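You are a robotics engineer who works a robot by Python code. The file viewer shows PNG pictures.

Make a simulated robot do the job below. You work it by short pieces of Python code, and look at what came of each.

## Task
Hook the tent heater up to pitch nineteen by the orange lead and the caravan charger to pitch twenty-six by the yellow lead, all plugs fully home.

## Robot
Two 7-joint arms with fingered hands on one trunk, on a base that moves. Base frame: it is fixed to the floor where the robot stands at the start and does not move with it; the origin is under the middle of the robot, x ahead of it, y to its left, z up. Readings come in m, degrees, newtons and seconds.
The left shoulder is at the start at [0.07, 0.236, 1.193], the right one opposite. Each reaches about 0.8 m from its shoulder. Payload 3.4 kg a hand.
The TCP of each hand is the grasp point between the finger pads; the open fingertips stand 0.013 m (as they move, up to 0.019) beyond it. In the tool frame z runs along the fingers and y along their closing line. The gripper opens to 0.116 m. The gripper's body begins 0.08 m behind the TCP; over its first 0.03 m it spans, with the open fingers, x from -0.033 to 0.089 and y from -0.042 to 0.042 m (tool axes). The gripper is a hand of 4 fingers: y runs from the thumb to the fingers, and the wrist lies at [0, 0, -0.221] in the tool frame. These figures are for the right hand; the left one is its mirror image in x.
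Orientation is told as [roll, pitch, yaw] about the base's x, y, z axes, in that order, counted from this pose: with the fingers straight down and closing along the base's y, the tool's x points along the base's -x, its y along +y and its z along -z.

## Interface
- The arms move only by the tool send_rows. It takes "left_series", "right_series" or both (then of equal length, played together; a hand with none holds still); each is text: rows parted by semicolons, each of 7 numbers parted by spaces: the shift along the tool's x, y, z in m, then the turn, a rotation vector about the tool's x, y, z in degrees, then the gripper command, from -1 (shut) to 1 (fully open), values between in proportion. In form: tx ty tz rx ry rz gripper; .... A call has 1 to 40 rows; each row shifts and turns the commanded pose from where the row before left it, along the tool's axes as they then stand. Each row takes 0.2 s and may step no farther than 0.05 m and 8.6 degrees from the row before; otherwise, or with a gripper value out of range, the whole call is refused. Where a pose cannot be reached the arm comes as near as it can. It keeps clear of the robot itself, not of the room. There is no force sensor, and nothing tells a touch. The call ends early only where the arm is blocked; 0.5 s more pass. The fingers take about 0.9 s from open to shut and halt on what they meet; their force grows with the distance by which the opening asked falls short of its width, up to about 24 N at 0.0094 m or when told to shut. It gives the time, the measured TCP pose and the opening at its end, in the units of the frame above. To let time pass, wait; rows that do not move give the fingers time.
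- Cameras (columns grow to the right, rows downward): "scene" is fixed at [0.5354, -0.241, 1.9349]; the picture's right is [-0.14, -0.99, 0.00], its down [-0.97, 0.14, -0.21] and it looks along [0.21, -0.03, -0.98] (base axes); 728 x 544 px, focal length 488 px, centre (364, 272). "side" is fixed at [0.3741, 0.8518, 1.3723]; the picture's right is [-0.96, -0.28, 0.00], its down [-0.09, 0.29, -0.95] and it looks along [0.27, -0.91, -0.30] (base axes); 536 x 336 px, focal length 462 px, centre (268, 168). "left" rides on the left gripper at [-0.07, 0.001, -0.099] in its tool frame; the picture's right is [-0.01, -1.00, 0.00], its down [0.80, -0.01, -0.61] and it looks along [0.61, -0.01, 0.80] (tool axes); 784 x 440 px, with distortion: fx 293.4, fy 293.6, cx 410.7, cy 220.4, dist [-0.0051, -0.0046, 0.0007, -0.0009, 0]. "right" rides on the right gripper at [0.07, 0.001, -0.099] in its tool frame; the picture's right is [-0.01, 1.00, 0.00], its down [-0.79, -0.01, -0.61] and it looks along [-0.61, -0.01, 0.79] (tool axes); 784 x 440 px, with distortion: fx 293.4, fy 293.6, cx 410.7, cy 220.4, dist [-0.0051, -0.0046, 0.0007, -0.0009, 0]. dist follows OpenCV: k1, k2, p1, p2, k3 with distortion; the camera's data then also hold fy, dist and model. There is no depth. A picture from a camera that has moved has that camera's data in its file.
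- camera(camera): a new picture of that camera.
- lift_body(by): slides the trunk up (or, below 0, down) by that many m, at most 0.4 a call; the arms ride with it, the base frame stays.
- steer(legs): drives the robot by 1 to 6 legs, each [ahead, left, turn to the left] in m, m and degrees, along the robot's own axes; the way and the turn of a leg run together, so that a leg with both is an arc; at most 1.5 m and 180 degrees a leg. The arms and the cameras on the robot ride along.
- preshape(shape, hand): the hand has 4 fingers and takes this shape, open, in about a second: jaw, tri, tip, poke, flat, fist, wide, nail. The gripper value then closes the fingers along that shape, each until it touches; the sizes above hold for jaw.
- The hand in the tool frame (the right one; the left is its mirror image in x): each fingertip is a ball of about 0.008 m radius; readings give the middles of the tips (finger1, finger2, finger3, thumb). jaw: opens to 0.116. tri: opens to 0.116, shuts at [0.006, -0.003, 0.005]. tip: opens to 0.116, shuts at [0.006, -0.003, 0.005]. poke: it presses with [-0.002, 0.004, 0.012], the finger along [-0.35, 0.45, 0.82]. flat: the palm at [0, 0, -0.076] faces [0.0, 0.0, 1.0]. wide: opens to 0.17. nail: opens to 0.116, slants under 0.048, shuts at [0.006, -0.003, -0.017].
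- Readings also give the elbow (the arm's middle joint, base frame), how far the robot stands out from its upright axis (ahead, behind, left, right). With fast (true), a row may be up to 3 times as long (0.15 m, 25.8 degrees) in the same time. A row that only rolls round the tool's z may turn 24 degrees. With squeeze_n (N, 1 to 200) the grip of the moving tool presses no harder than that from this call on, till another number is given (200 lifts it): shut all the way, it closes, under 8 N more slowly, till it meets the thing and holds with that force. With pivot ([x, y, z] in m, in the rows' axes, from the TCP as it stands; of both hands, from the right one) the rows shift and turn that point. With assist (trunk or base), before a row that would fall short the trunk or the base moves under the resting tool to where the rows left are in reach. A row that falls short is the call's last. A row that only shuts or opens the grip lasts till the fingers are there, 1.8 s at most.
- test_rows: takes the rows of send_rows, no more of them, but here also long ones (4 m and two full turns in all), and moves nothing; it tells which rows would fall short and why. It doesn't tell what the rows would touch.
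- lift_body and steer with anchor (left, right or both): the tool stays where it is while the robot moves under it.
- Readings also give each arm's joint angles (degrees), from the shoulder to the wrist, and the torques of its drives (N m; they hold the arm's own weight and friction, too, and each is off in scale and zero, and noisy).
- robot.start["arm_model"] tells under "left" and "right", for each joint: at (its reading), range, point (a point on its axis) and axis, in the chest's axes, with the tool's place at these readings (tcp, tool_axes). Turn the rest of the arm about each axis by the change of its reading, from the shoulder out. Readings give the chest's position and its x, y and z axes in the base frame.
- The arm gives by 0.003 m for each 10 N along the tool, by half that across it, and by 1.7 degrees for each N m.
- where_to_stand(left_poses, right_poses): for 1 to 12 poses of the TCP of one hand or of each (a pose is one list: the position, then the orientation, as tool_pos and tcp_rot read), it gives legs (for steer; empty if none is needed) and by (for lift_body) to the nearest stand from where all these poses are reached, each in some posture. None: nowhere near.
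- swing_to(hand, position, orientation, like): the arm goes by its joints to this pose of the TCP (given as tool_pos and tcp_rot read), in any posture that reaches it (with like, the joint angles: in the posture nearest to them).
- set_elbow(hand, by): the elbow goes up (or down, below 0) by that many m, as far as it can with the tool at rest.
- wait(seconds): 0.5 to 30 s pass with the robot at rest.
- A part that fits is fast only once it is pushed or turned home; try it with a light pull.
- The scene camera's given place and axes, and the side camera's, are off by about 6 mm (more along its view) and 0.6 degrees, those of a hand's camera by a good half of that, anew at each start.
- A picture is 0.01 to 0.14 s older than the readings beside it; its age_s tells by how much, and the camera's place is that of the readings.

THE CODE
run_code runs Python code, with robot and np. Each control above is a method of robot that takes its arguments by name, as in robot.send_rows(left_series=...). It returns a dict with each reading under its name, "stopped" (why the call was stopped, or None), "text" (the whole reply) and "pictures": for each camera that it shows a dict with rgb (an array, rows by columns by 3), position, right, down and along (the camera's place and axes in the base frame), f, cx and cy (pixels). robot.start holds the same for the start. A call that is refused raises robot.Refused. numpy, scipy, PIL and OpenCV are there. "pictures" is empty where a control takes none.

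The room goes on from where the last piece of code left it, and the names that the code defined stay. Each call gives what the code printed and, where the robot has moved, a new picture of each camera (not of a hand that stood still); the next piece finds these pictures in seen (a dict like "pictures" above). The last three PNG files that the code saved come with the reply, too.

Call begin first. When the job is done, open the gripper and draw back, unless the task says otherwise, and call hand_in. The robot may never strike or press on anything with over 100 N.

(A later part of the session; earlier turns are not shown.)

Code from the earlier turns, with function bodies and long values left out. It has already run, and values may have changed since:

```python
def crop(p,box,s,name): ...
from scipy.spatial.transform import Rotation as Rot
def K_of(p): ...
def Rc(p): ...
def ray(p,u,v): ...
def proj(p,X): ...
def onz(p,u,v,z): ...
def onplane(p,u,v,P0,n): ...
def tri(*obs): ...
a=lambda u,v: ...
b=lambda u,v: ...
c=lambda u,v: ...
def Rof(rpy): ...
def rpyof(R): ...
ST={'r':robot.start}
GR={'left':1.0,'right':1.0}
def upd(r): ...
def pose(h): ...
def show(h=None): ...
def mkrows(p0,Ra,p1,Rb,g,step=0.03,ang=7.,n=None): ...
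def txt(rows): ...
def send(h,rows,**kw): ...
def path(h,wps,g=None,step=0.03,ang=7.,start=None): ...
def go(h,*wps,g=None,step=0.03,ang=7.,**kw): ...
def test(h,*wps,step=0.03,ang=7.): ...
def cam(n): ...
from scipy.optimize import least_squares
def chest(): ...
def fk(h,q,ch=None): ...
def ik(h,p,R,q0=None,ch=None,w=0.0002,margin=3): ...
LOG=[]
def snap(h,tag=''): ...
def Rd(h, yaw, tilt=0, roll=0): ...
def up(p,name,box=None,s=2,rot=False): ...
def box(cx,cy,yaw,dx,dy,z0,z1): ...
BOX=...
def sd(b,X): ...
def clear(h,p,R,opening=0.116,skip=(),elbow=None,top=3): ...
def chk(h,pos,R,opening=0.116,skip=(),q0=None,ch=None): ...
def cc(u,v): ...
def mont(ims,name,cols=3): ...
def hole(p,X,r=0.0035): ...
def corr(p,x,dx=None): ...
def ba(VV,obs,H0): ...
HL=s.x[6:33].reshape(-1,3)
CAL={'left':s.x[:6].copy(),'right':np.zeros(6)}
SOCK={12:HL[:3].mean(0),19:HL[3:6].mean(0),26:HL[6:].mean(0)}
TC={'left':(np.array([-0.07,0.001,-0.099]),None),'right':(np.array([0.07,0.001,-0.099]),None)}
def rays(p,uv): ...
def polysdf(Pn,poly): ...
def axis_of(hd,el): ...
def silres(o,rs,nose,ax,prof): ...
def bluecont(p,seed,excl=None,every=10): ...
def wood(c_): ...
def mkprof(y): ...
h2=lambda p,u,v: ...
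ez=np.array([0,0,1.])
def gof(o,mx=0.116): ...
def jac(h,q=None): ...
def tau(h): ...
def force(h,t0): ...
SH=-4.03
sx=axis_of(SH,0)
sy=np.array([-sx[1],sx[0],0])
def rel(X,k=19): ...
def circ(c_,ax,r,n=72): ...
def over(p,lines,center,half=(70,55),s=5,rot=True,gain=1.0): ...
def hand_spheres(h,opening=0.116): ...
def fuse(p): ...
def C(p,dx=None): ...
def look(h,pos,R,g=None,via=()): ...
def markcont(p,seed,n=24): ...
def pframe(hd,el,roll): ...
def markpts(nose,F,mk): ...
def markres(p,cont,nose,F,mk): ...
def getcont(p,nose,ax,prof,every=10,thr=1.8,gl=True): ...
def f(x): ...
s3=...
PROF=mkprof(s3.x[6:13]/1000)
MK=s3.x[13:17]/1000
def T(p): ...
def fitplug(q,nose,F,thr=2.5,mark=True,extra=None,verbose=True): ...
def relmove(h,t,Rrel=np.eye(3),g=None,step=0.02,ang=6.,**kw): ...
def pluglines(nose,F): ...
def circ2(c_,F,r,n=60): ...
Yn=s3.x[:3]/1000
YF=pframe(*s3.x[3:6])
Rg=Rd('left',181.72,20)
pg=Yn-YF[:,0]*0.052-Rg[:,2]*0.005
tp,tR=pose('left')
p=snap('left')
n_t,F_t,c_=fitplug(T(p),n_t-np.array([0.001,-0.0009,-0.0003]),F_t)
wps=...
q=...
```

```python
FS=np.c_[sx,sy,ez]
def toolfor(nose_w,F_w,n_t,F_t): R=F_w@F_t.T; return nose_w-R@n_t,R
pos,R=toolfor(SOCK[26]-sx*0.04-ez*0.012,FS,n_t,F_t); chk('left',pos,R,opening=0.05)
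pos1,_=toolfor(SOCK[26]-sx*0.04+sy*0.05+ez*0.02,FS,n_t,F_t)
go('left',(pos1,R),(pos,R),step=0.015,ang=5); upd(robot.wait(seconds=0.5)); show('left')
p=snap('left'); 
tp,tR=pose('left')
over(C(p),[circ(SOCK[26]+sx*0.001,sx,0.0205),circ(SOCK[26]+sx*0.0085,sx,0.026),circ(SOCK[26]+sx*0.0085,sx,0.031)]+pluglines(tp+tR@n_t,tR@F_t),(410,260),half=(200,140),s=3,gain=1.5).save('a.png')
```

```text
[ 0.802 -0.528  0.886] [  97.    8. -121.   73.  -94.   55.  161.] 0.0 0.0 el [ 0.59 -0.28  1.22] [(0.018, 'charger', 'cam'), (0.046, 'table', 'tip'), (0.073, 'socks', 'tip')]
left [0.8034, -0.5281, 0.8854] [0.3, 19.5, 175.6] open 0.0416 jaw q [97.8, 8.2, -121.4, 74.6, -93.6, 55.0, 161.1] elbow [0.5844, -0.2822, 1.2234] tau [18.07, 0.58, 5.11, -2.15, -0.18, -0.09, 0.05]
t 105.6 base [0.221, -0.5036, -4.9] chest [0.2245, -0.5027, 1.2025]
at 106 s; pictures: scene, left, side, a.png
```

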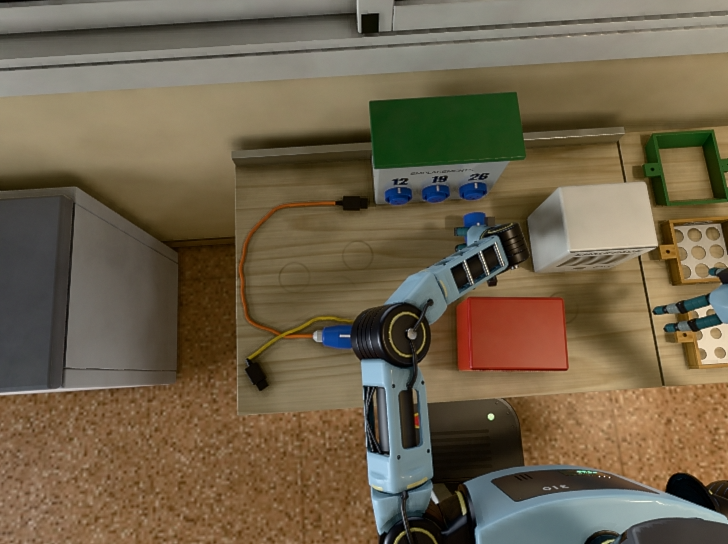

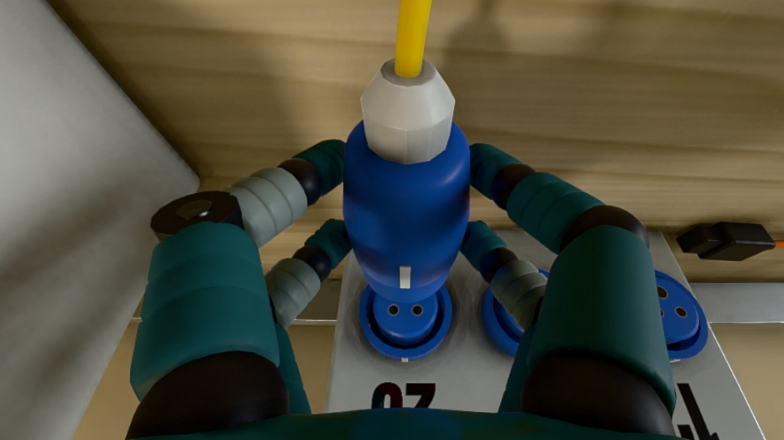

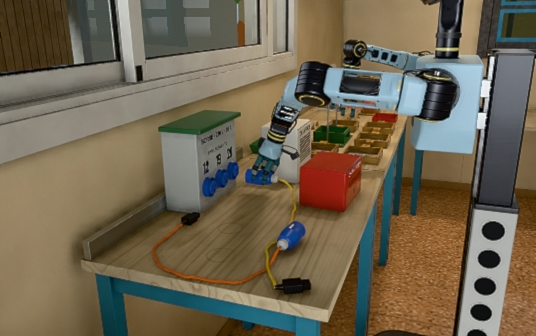

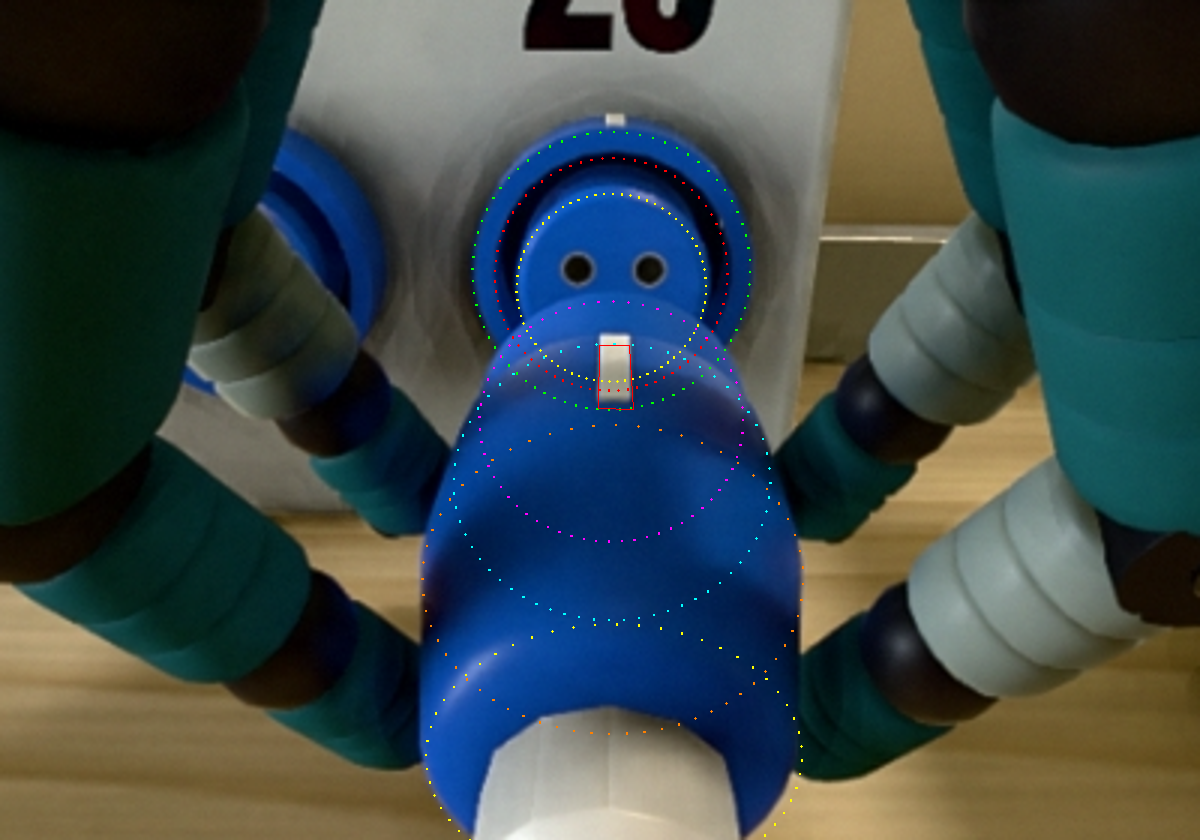

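```python
def getcont(p,nose,ax,prof,every=10,thr=1.8):
    seed=proj(p,nose-ax*0.062+0.02*(p['position']-nose)/np.linalg.norm(p['position']-nose)); c_=bluecont(p,seed,every=every)
    c_=c_[(c_[:,2]>c_[:,4]*0.85)&(c_[:,1]>4)&(c_[:,0]>4)][:,:2]
    rs=rays(p,c_); d=silres(p['position'],rs,nose,ax,prof)*1000
    g=silres(p['position'],rs,nose,ax,[(0.086,0.0135),(0.102,0.0135),(0.110,0.008)])*1000
    return c_[(abs(d)<thr)&(g>1.5)]
def toolpose_from_holes(p,verbose=True):
    q0=C(p); ob=[(j,hole(q0,HL[j])) for j in range(9)]; ob=[(j,uv) for j,uv in ob if uv is not None and np.linalg.norm(uv-proj(q0,HL[j]))<5]
    def f(x):
        q_=C(p,np.r_[x[:3]/1000,np.radians(x[3:])]); return np.r_[np.concatenate([(proj(q_,HL[j])-uv)/0.15 for j,uv in ob]),x[:3]/0.8,x[3:]/0.2]
    so=least_squares(f,np.zeros(6)+1e-3,loss='soft_l1'); q_=C(p,np.r_[so.x[:3]/1000,np.radians(so.x[3:])]); qt=T(p)
    R=Rc(q_)@Rc(qt).T; pos=q_['position']-R@qt['position']
    if verbose: print('holes',[j for j,_ in ob],'dx',so.x.round(2),'res',np.abs(so.fun[:2*len(ob)]).max().round(2))
    return pos,R
def report(k,tp,tR,n_t,F_t):
    d=FS.T@(tp+tR@n_t-SOCK[k])*1000; a_=np.degrees(Rot.from_matrix(FS.T@tR@F_t).as_rotvec()); print('nose (along,left,up) mm',d.round(2),'roll,pitch,yaw',a_.round(2)); return d,a_
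n1,F1,c_=fitplug(T(p),n_t,F_t); print(n1,n_t,np.degrees(Rot.from_matrix(F_t.T@F1).as_rotvec()))
tp,tR=toolpose_from_holes(p); report(26,tp,tR,n1,F1); report(26,tp,tR,n_t,F_t);
over(T(p),[(circ(SOCK[26]+sx*0.0085,sx,0.026)-tp)@tR,(circ(SOCK[26]+sx*0.0085,sx,0.031)-tp)@tR]+pluglines(n1,F1),(410,240),half=(150,130),s=4,gain=1.5).save('a.png')
```

```text
fit n 60 rms 0.57 sig [0.16 0.08 0.15 0.15 0.18 0.09]
[0.0496 0.0005 0.0221] [0.0487 0.0004 0.0225] [ 0.0863 -0.9269 -0.4502]
holes [0, 6, 7] dx [ 0.86  0.64 -0.94  0.13  0.07 -0.08] res 0.54
nose (along,left,up) mm [-37.27   0.25 -12.55] roll,pitch,yaw [ 0.21 -0.54 -0.67]
nose (along,left,up) mm [-37.97   0.41 -13.18] roll,pitch,yaw [ 0.13  0.39 -0.22]
at 106 s; pictures: a.png
```

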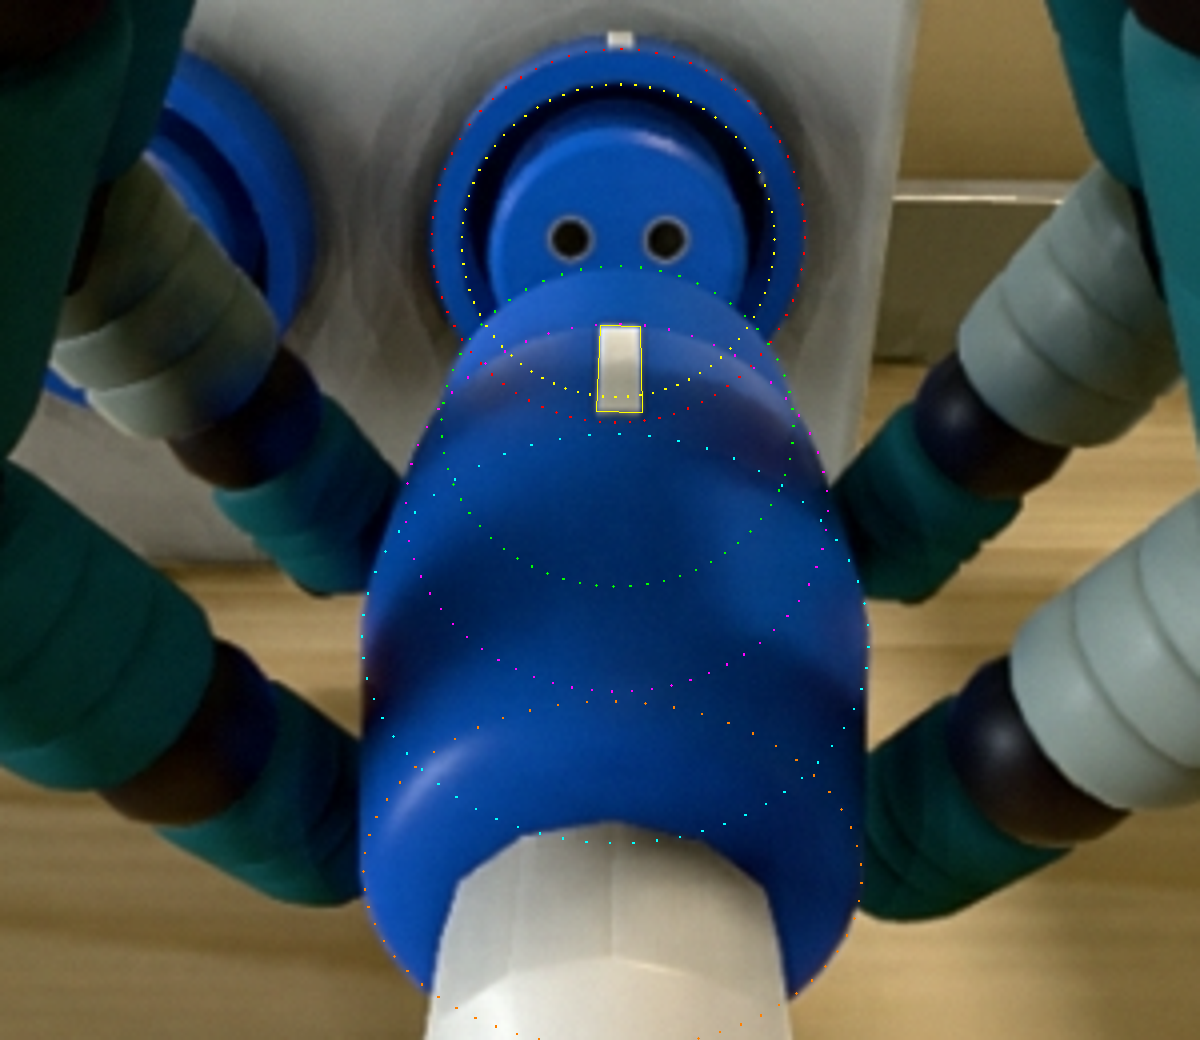

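```python
n_t,F_t=n1,F1
def move_to_est(h,tp,tR,pos,R,**kw):
    r=relmove(h,tR.T@(pos-tp),tR.T@R,**kw); return r
pos,R=toolfor(SOCK[26]-sx*0.02,FS,n_t,F_t); move_to_est('left',tp,tR,pos,R,step=0.01)
pos2,R=toolfor(SOCK[26]-sx*0.005,FS,n_t,F_t); move_to_est('left',pos,R,pos2,R,step=0.005); upd(robot.wait(seconds=0.5))
show('left'); t0=tau('left'); p=snap('left'); tp,tR=pos2,R
report(26,*pose('left'),n_t,F_t)
def sockview(p,k,tp,tR,n_t,F_t,name='a.png'):
    over(T(p),[(circ(SOCK[k]+sx*0.0085,sx,0.026)-tp)@tR,(circ(SOCK[k]+sx*0.0085,sx,0.031)-tp)@tR,(circ(SOCK[k]+sx*0.0245,sx,0.031)-tp)@tR]+pluglines(n_t,F_t)[:2]+pluglines(n_t,F_t)[-1:],(407,290),half=(100,80),s=6,gain=1.7).save(name)
sockview(p,26,tp,tR,n_t,F_t)
```

```text
left [0.835, -0.5322, 0.8996] [0.2, 19.4, 176.3] open 0.0405 jaw q [95.8, 5.1, -118.9, 63.6, -89.7, 57.2, 153.1] elbow [0.5821, -0.2965, 1.2182] tau [18.66, 0.5, 4.69, -2.75, -0.18, -0.13, 0.04]
t 108.5 base [0.221, -0.5036, -4.9] chest [0.2246, -0.5027, 1.2025]
nose (along,left,up) mm [-6.57 -1.42  1.32] roll,pitch,yaw [ 0.15 -0.45  0.24]
at 108 s; pictures: scene, left, side, a.png
```

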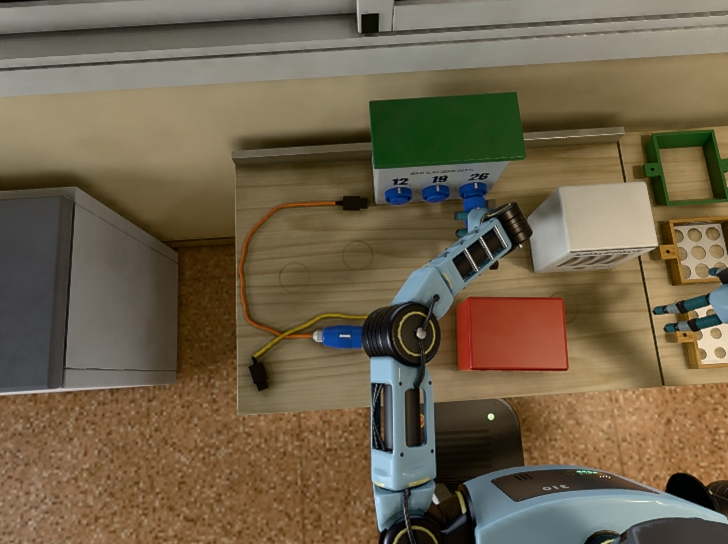

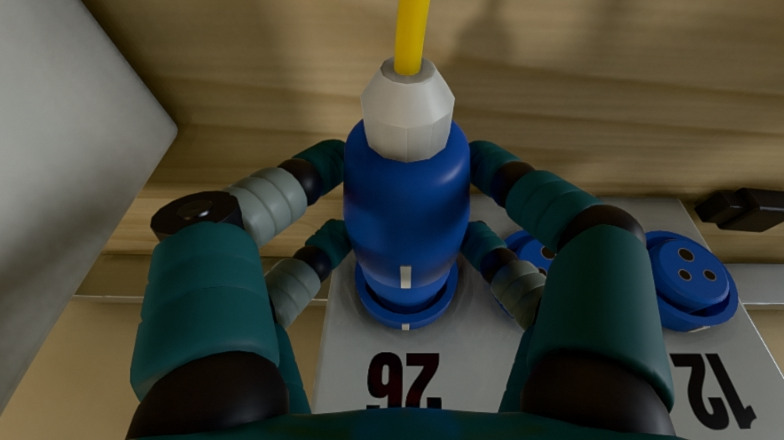

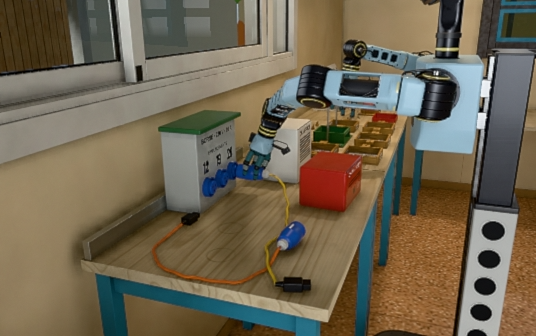

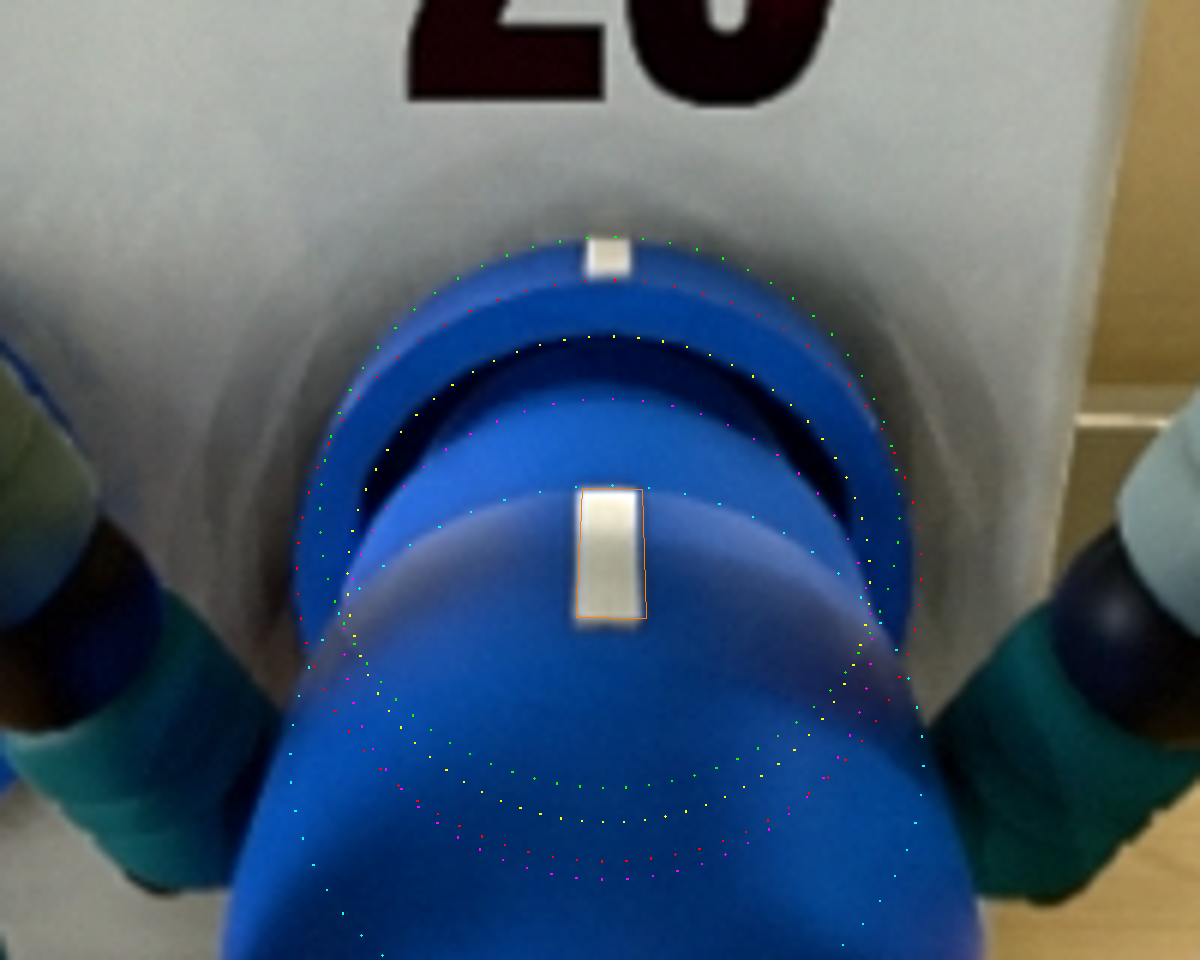

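```python
def feed(h,axis_t,d,n=1,t0=None,rep=None,**kw):
    rows=[list(axis_t*d/n)+[0,0,0,GR[h]]]*n; r=send(h,rows,**kw)
    F=force(h,t0) if t0 is not None else np.zeros(3); tp,tR=pose(h)
    print('F(along,left,up)',(FS.T@F).round(1),'tool',tp,ST['r'][h+'_tcp_rot'],'open',ST['r'][h+'_opening'],rep() if rep else '')
    return FS.T@F,r
rep=lambda:(FS.T@(pose('left')[0]+pose('left')[1]@n_t-SOCK[26])*1000).round(1)
cmd=-0.005
for i in range(5):
    F,r=feed('left',F_t[:,0],0.004,2,t0,rep); cmd+=0.004
    if abs(F[0])>10 or r['stopped']: break
print(cmd); p=snap('left'); pos,R=toolfor(SOCK[26]+sx*cmd,FS,n_t,F_t); sockview(p,26,pos,R,n_t,F_t)
```

```text
F(along,left,up) [ 0.3 -0.4 -0.6] tool [ 0.8389 -0.5319  0.8992] [0.2, 19.4, 176.3] open 0.0405 [-2.7 -0.8  0.9]
F(along,left,up) [-0.2 -0.4 -0.2] tool [ 0.8428 -0.5308  0.9006] [0.2, 19.4, 176.3] open 0.0405 [1.1 0.5 2.3]
F(along,left,up) [-0.3 -0.5 -0.1] tool [ 0.8467 -0.5327  0.9   ] [0.2, 19.4, 176.3] open 0.0405 [ 5.1 -1.1  1.7]
F(along,left,up) [ 0.2 -0.8 -0.3] tool [ 0.8522 -0.533   0.8992] [0.2, 19.4, 176.3] open 0.0405 [10.6 -1.   0.9]
F(along,left,up) [ 0.3 -1.  -0.4] tool [ 0.8547 -0.5328  0.8992] [0.2, 19.4, 176.3] open 0.0405 [13.1 -0.6  0.9]
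0.015
at 113 s; pictures: scene, left, side, a.png
```

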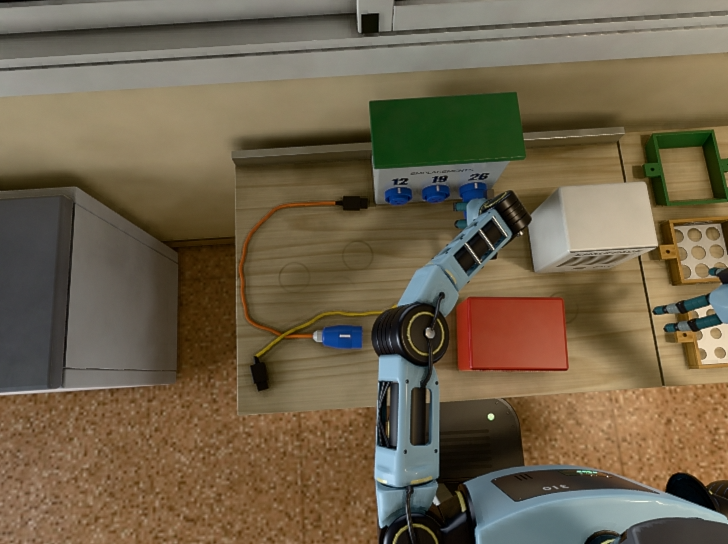

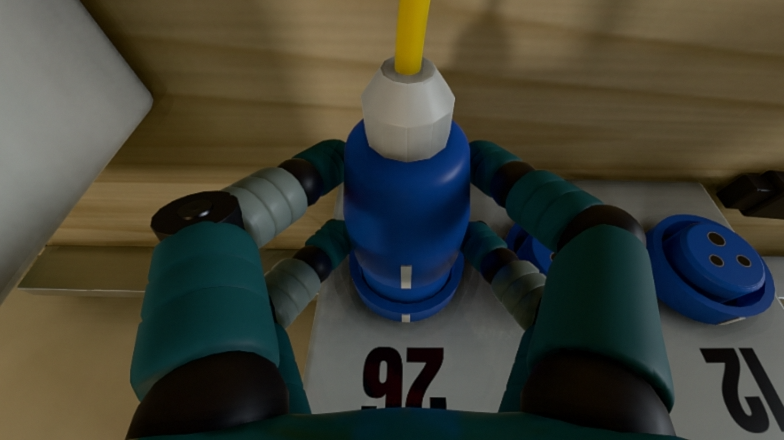

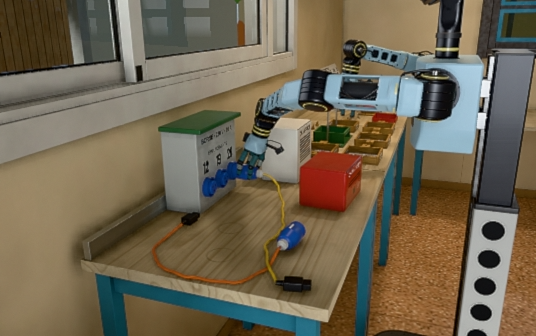

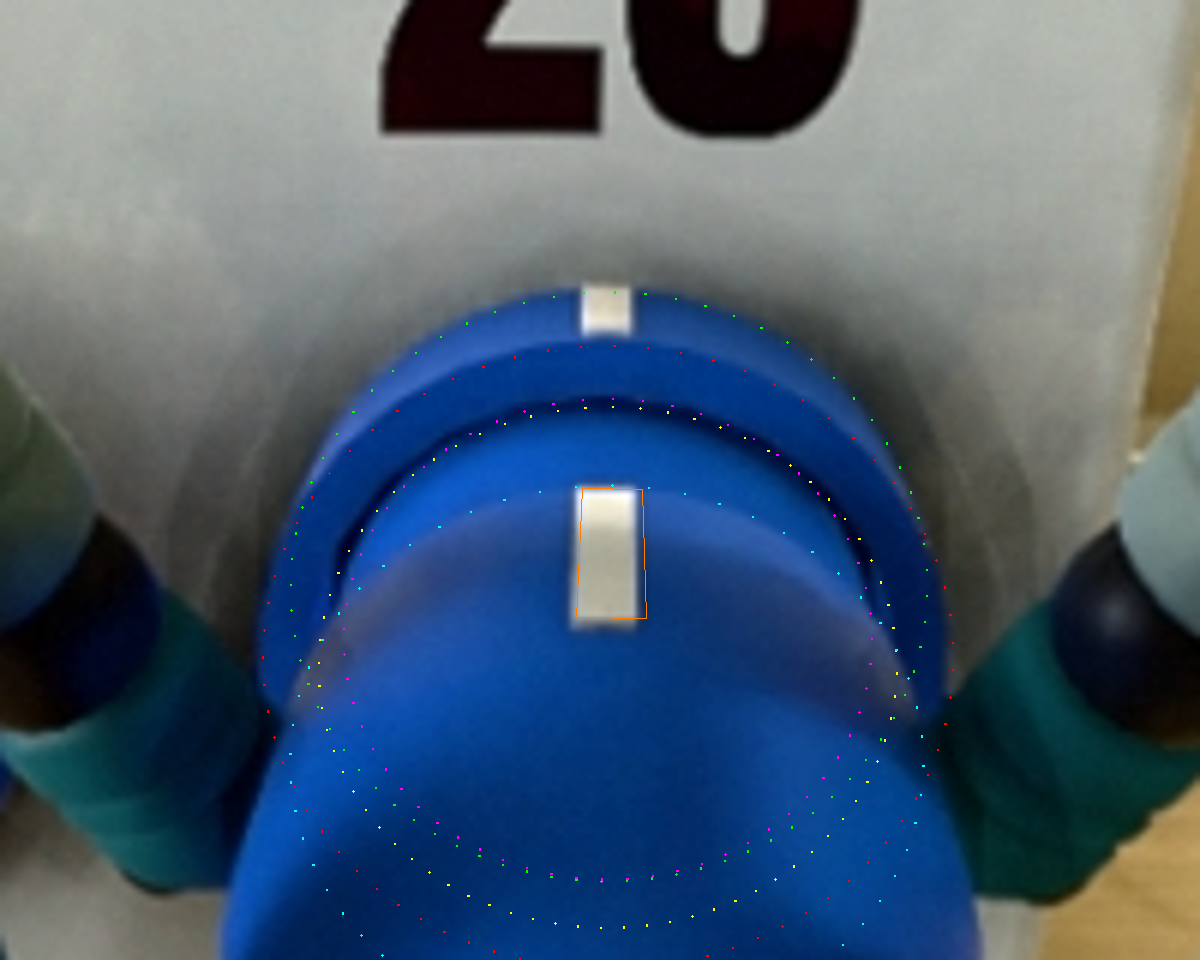

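```python
def marks(p):
    a_=markcont(p,proj(T(p),markpts(n_t,F_t,MK).mean(0))); 
    return a_.mean(0).round(2),a_[:,1].max().round(2)
for i in range(7):
    F,r=feed('left',F_t[:,0],0.002,1,t0,rep); cmd+=0.002
    p=snap('left'); print('  cmd',round(cmd,4),marks(p))
    if abs(F[0])>14 or r['stopped']: break
pos,R=toolfor(SOCK[26]+sx*cmd,FS,n_t,F_t); sockview(p,26,pos,R,n_t,F_t); show('left')
```

```text
F(along,left,up) [-0.2 -0.8  0.9] tool [ 0.8566 -0.5336  0.8994] [0.2, 19.3, 176.2] open 0.0405 [15.1 -1.4  1. ]
  cmd 0.017 (array([405.78, 276.55]), np.float64(288.12))
F(along,left,up) [ 0.3 -0.8  0.1] tool [ 0.8585 -0.5333  0.8982] [0.2, 19.4, 176.2] open 0.0405 [16.9 -1.  -0.1]
  cmd 0.019 (array([405.62, 276.61]), np.float64(288.12))
F(along,left,up) [-0.2  0.8  2.5] tool [ 0.8605 -0.5333  0.898 ] [0.2, 19.3, 176.1] open 0.0405 [18.9 -0.9 -0.4]
  cmd 0.021 (array([405.62, 276.53]), np.float64(287.88))
F(along,left,up) [-0.1 -0.3  0.1] tool [ 0.8632 -0.5336  0.9005] [0.2, 19.4, 176.2] open 0.0405 [21.7 -0.9  2.2]
  cmd 0.023 (array([405.55, 276.41]), np.float64(288.38))
F(along,left,up) [ 1.6 -0.3  0.5] tool [ 0.8636 -0.5328  0.8993] [0.2, 19.4, 176.2] open 0.0405 [22.  -0.1  1. ]
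  cmd 0.025 (array([405.57, 276.31]), np.float64(288.12))
F(along,left,up) [5.9 0.8 1.1] tool [ 0.8633 -0.5328  0.8995] [0.1, 19.1, 176.6] open 0.0408 [21.7  0.3  0.9]
  cmd 0.027 (array([405.46, 276.62]), np.float64(288.38))
F(along,left,up) [9.2 0.3 3.4] tool [ 0.8634 -0.5328  0.8995] [0.1, 19.0, 176.3] open 0.0409 [21.8  0.   0.8]
  cmd 0.029 (array([405.59, 276.22]), np.float64(288.12))
left [0.8634, -0.5328, 0.8995] [0.1, 19.0, 176.3] open 0.0409 jaw q [91.2, -0.4, -116.4, 47.4, -86.2, 59.0, 142.3] elbow [0.5825, -0.3265, 1.1964] tau [23.72, 2.06, 3.98, -7.39, -1.37, -1.43, 0.05]
t 117.0 base [0.2209, -0.5036, -4.9] chest [0.2214, -0.503, 1.2028]
at 117 s; pictures: scene, left, side, a.png
```

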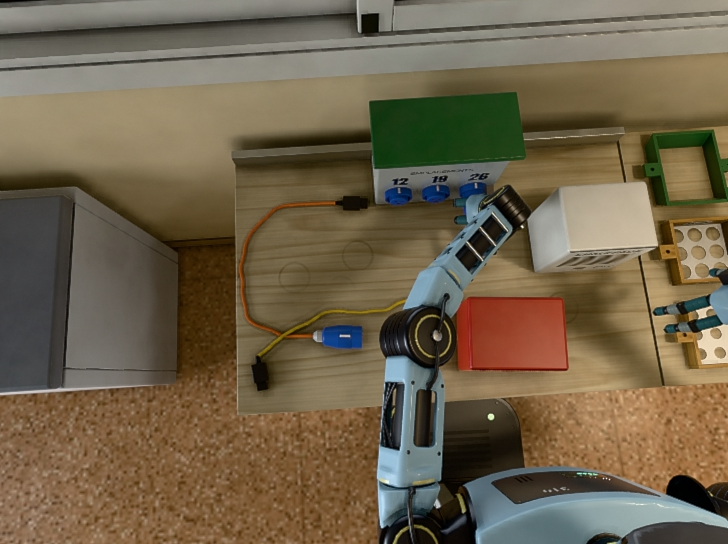

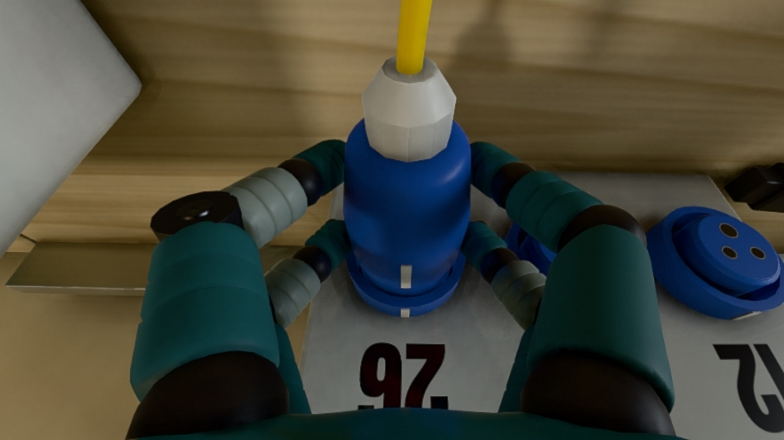

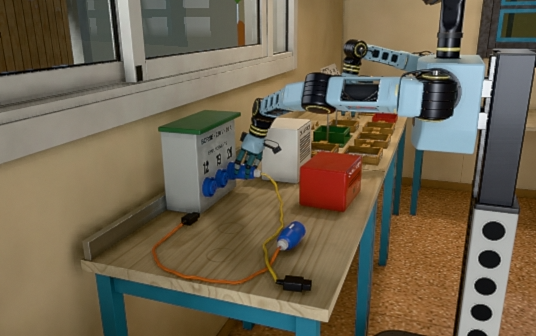

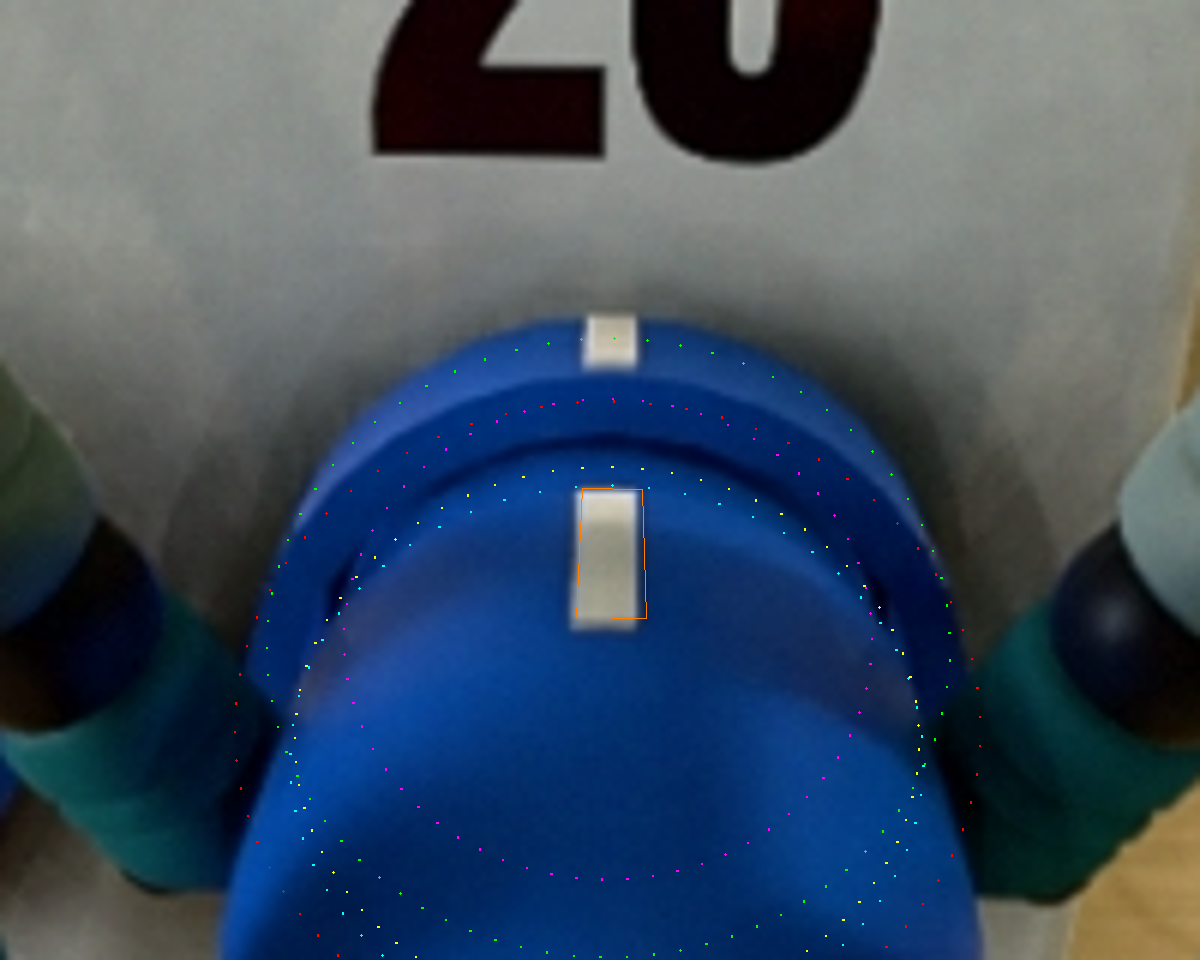

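```python
def gap(p,u=(404,407),v0=295,v1=322,vp=(280,296)):
    g=p['rgb'][:,u[0]:u[1],0].astype(float).mean(1)
    def cross(a_,b_,rising):
        seg=g[a_:b_]; th=(seg.max()+seg.min())/2
        for k in range(len(seg)-1):
            if (rising and seg[k]<th<=seg[k+1]) or (not rising and seg[k]>=th>seg[k+1]): return a_+k+(th-seg[k])/(seg[k+1]-seg[k])
    e1=cross(*vp,False); e2=cross(v0,v1,True); return round(e1,2),round(e2,2),round(e2-e1,2)
print([gap(p_) for p_ in LOG[-8:]])
for i in range(8):
    F,r=feed('left',F_t[:,0],0.002,1,t0,rep); cmd+=0.002
    p=snap('left'); print('  cmd',round(cmd,4),gap(p))
    if abs(F[0])>23 or r['stopped']: break
show('left')
```

```text
[(np.float64(288.24), np.float64(314.05), np.float64(25.81)), (np.float64(287.84), np.float64(312.44), np.float64(24.6)), (np.float64(288.0), np.float64(311.24), np.float64(23.24)), (np.float64(287.74), np.float64(310.04), np.float64(22.31)), (np.float64(288.1), np.float64(308.98), np.float64(20.88)), (np.float64(287.87), np.float64(308.44), np.float64(20.57)), (np.float64(288.19), np.float64(308.41), np.float64(20.22)), (np.float64(287.93), np.float64(308.33), np.float64(20.4))]
F(along,left,up) [13.9 -1.3  7.8] tool [ 0.8637 -0.5329  0.8996] [0.1, 18.8, 176.5] open 0.0409 [22.1  0.1  0.8]
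  cmd 0.031 (np.float64(287.71), np.float64(308.32), np.float64(20.6))
F(along,left,up) [16.4 -1.9  9.7] tool [ 0.8639 -0.5329  0.8996] [0.1, 18.8, 176.4] open 0.0414 [22.3  0.   0.8]
  cmd 0.033 (np.float64(287.65), np.float64(308.22), np.float64(20.57))
F(along,left,up) [19.7 -2.8 11.6] tool [ 0.864  -0.533   0.8996] [0.0, 18.9, 176.1] open 0.0414 [22.4 -0.3  0.8]
  cmd 0.035 (np.float64(287.6), np.float64(308.18), np.float64(20.58))
F(along,left,up) [23.4 -3.5 14. ] tool [ 0.8658 -0.5345  0.9003] [0.1, 18.7, 176.3] open 0.0415 [24.3 -1.5  1.4]
  cmd 0.037 (np.float64(287.3), np.float64(308.22), np.float64(20.92))
left [0.8658, -0.5345, 0.9003] [0.1, 18.7, 176.3] open 0.0415 jaw q [90.0, -2.1, -115.8, 43.5, -85.4, 59.6, 139.7] elbow [0.5781, -0.3327, 1.1886] tau [34.62, 2.99, 5.46, -12.83, -2.86, -4.68, 0.09]
t 119.2 base [0.2209, -0.5036, -4.9] chest [0.2187, -0.5023, 1.2017]
at 119 s; pictures: scene, side
```

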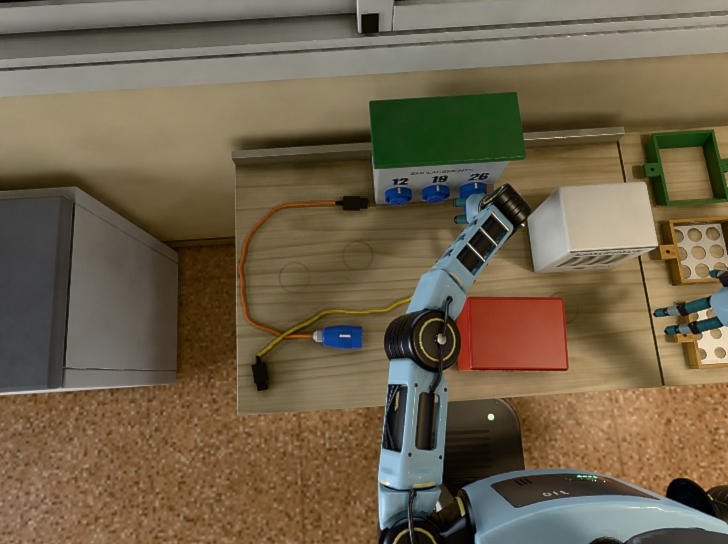

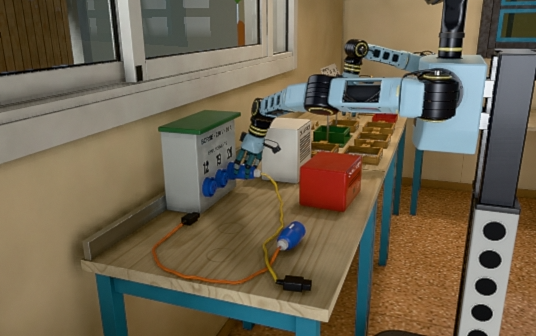

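```python
for d in (-0.007,-0.005,-0.002,-0.002,-0.002):
    F,r=feed('left',F_t[:,0],d,2,t0,rep); cmd+=d
    p=snap('left'); print('  cmd',round(cmd,4),gap(p))
show('left')
```

```text
F(along,left,up) [13.  -1.5  8.5] tool [ 0.8654 -0.5344  0.9001] [0.0, 18.9, 176.2] open 0.0415 [23.9 -1.5  1.3]
  cmd 0.03 (np.float64(287.71), np.float64(308.29), np.float64(20.58))
F(along,left,up) [ 2.8 -0.4  3.2] tool [ 0.8624 -0.5346  0.8997] [0.2, 19.2, 176.1] open 0.0415 [20.9 -2.1  1.2]
  cmd 0.025 (np.float64(288.18), np.float64(308.35), np.float64(20.17))
F(along,left,up) [-0.3  0.1  3.4] tool [ 0.8623 -0.5346  0.8997] [0.2, 19.2, 176.2] open 0.0416 [20.8 -2.   1.2]
  cmd 0.023 (np.float64(288.18), np.float64(308.35), np.float64(20.17))
F(along,left,up) [-4.5  0.8  2.4] tool [ 0.8621 -0.5345  0.8997] [0.2, 19.2, 176.4] open 0.0416 [20.6 -1.7  1.2]
  cmd 0.021 (np.float64(288.43), np.float64(308.35), np.float64(19.92))
F(along,left,up) [-9.   0.4  0.3] tool [ 0.8619 -0.5345  0.8997] [0.2, 19.3, 176.4] open 0.0416 [20.4 -1.7  1.3]
  cmd 0.019 (np.float64(288.57), np.float64(308.33), np.float64(19.77))
left [0.8619, -0.5345, 0.8997] [0.2, 19.3, 176.4] open 0.0416 jaw q [92.6, 1.3, -116.9, 52.0, -87.6, 58.3, 145.4] elbow [0.5807, -0.315, 1.2026] tau [16.34, -1.43, 4.35, 0.93, 0.85, 1.0, 0.12]
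t 122.8 base [0.2211, -0.5036, -4.9] chest [0.2275, -0.5041, 1.2023]
at 123 s; pictures: scene, right, side
```

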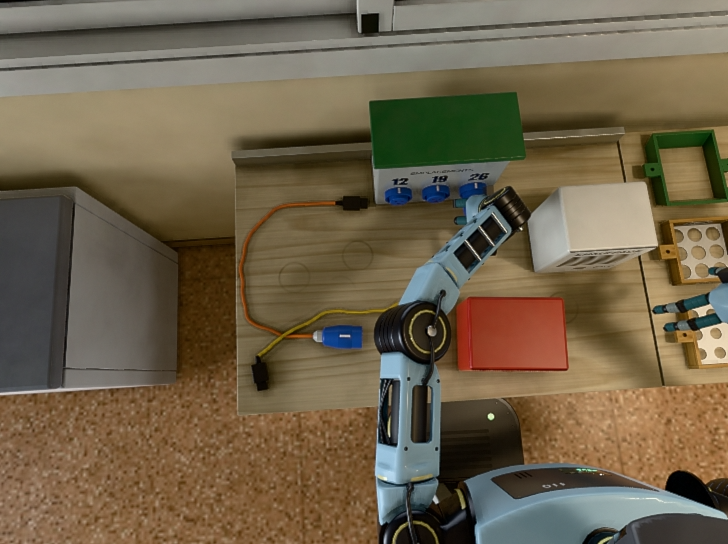

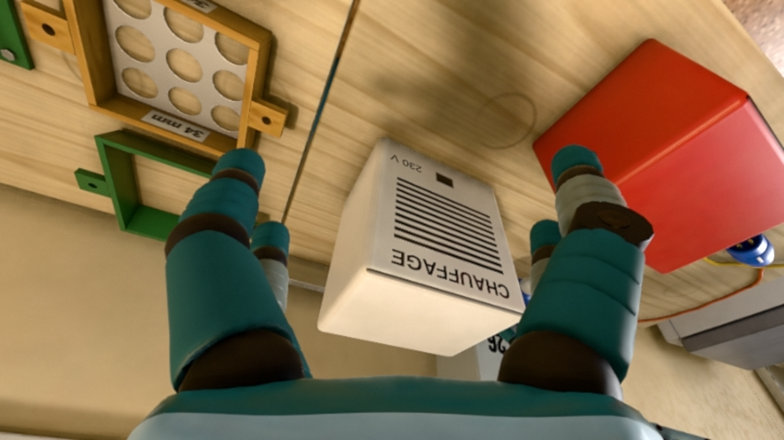

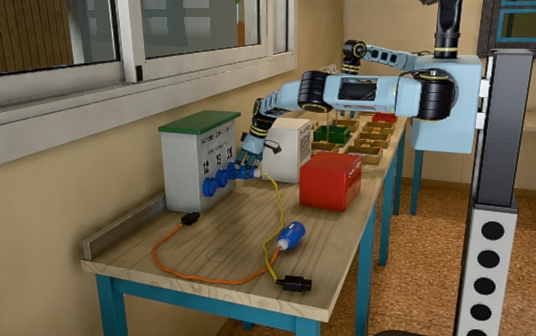

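```python
F,r=feed('left',F_t[:,0],0.008,3,t0,rep); F,r=feed('left',F_t[:,0],-0.003,1,t0,rep)
send('left',[[0]*6+[gof(0.072)]]); upd(robot.wait(seconds=0.5)); p=snap('left'); print(gap(p))
relmove('left',[0,0,-0.06],step=0.015); upd(robot.wait(seconds=0.5)); p=snap('left'); show('left')
tp,tR=toolpose_from_holes(p); n2,F2,c_=fitplug(T(p),tR.T@(SOCK[26]+sx*0.023-tp),tR.T@FS); report(26,tp,tR,n2,F2)
over(T(p),pluglines(n2,F2),(410,200),half=(200,140),s=3,gain=1.5).save('a.png')
```

```text
F(along,left,up) [ 6.1 -0.9  5.2] tool [ 0.8625 -0.5346  0.8997] [0.3, 19.2, 176.2] open 0.0416 [21.  -2.   1.2]
F(along,left,up) [ 2.1 -0.1  4.7] tool [ 0.8624 -0.5346  0.8997] [0.3, 19.3, 176.2] open 0.0416 [20.9 -2.   1.3]
(np.float64(285.18), np.float64(305.72), np.float64(20.54))
left [0.8448, -0.5316, 0.9566] [0.2, 19.2, 176.2] open 0.0716 jaw q [100.3, 5.9, -114.7, 62.5, -86.3, 63.4, 148.8] elbow [0.5828, -0.2947, 1.2368] tau [17.76, -0.01, 4.63, -2.86, -0.13, -0.08, 0.02]
t 128.1 base [0.221, -0.5036, -4.9] chest [0.2245, -0.5044, 1.2023]
holes [0, 1, 2] dx [-0.05  0.26  0.12  0.11  0.01  0.02] res 0.49
fit n 66 rms 0.59 sig [0.19 0.15 0.44 0.2  0.44 0.15]
nose (along,left,up) mm [22.59  0.1   0.16] roll,pitch,yaw [ 0.49 -0.23  0.36]
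at 128 s; pictures: scene, left, side, a.png
```

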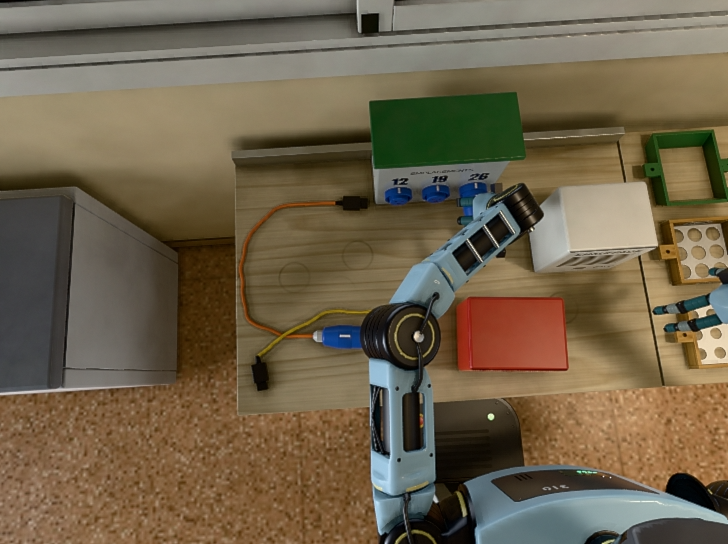

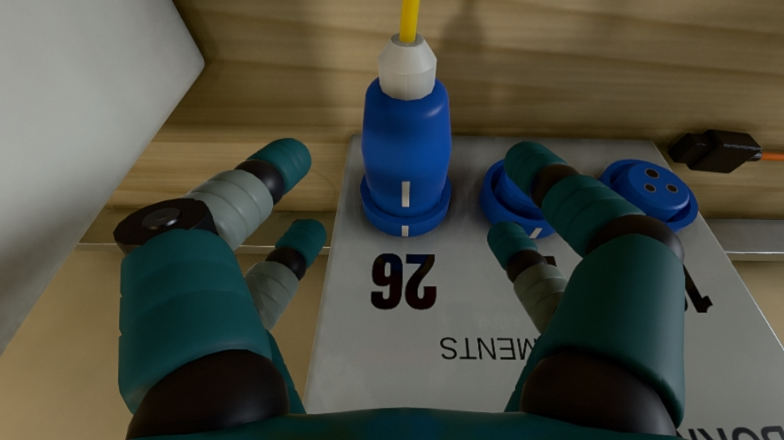

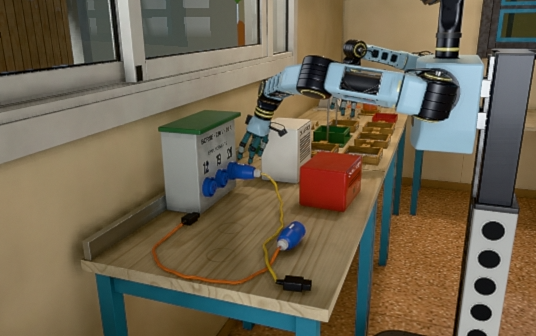

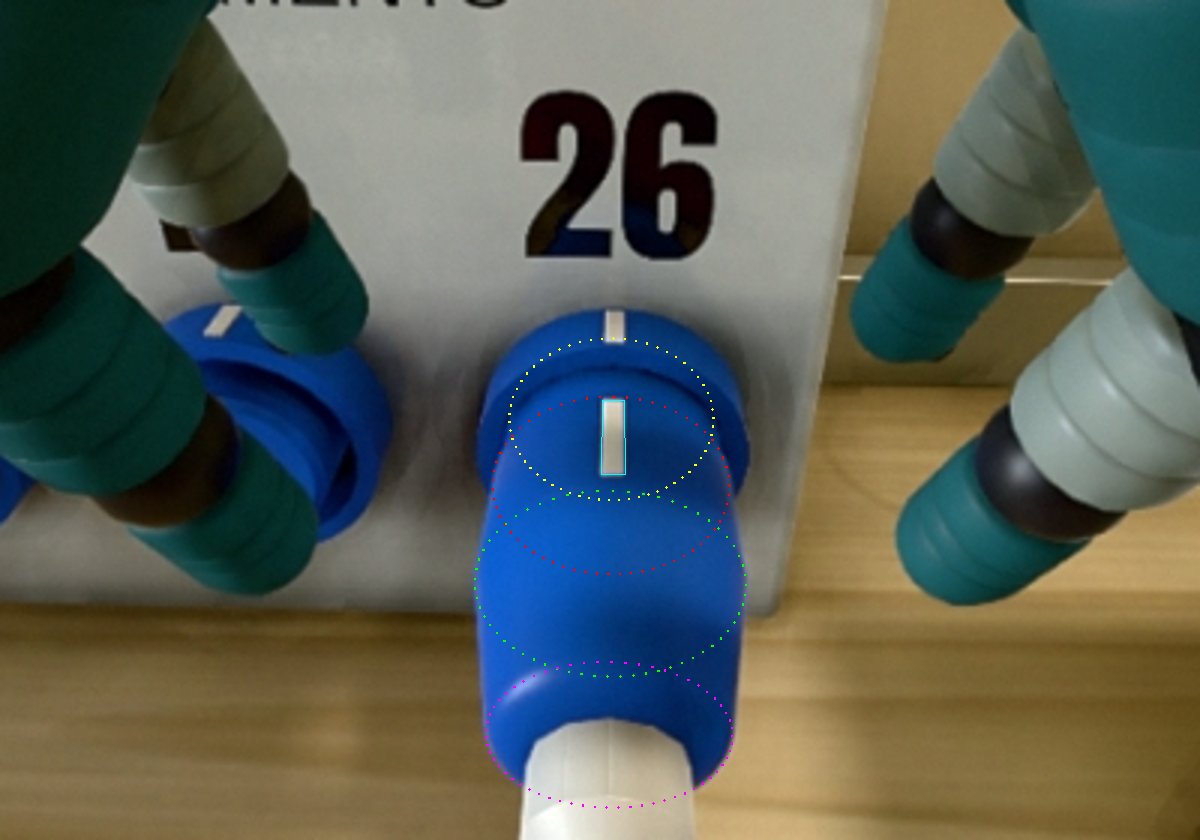

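```python
YDEPTH=0.0226
BOX['yplug']=box(*(SOCK[26]+sx*(0.0226-0.055))[:2],SH,0.11,0.052,0.868,0.92)
go('left',((0.78,-0.50,1.0),Rd('left',-15,15)),((0.70,-0.36,1.03),Rd('left',-70,5)),g=1)
upd(robot.steer(legs=[[-0.13,0.17,0]])); show()
sc=cam('scene'); up(sc,'a.png',box=(220,270,400,420),s=6)
```

```text
left [0.5841, -0.1796, 1.0306] [0.2, 5.1, 110.2] open 0.1157 jaw q [115.3, 49.9, -111.2, 107.4, -73.9, 79.1, 78.5] elbow [0.397, 0.082, 1.2762] tau [12.78, -1.91, 5.58, -2.04, 0.01, -0.09, 0.0]
right [0.4756, -0.6685, 1.0589] [-0.3, -10.1, 25.5] open 0.1158 jaw q [77.3, 85.0, -61.8, 125.4, -83.8, 93.3, 100.5] elbow [0.1862, -0.8379, 1.2029] tau [6.62, 1.35, 6.65, -0.49, -0.11, -0.13, -0.06]
t 132.9 base [0.1064, -0.3243, -5.0] chest [0.1082, -0.3238, 1.2003]
at 133 s; pictures: scene, right, left, side, a.png
```

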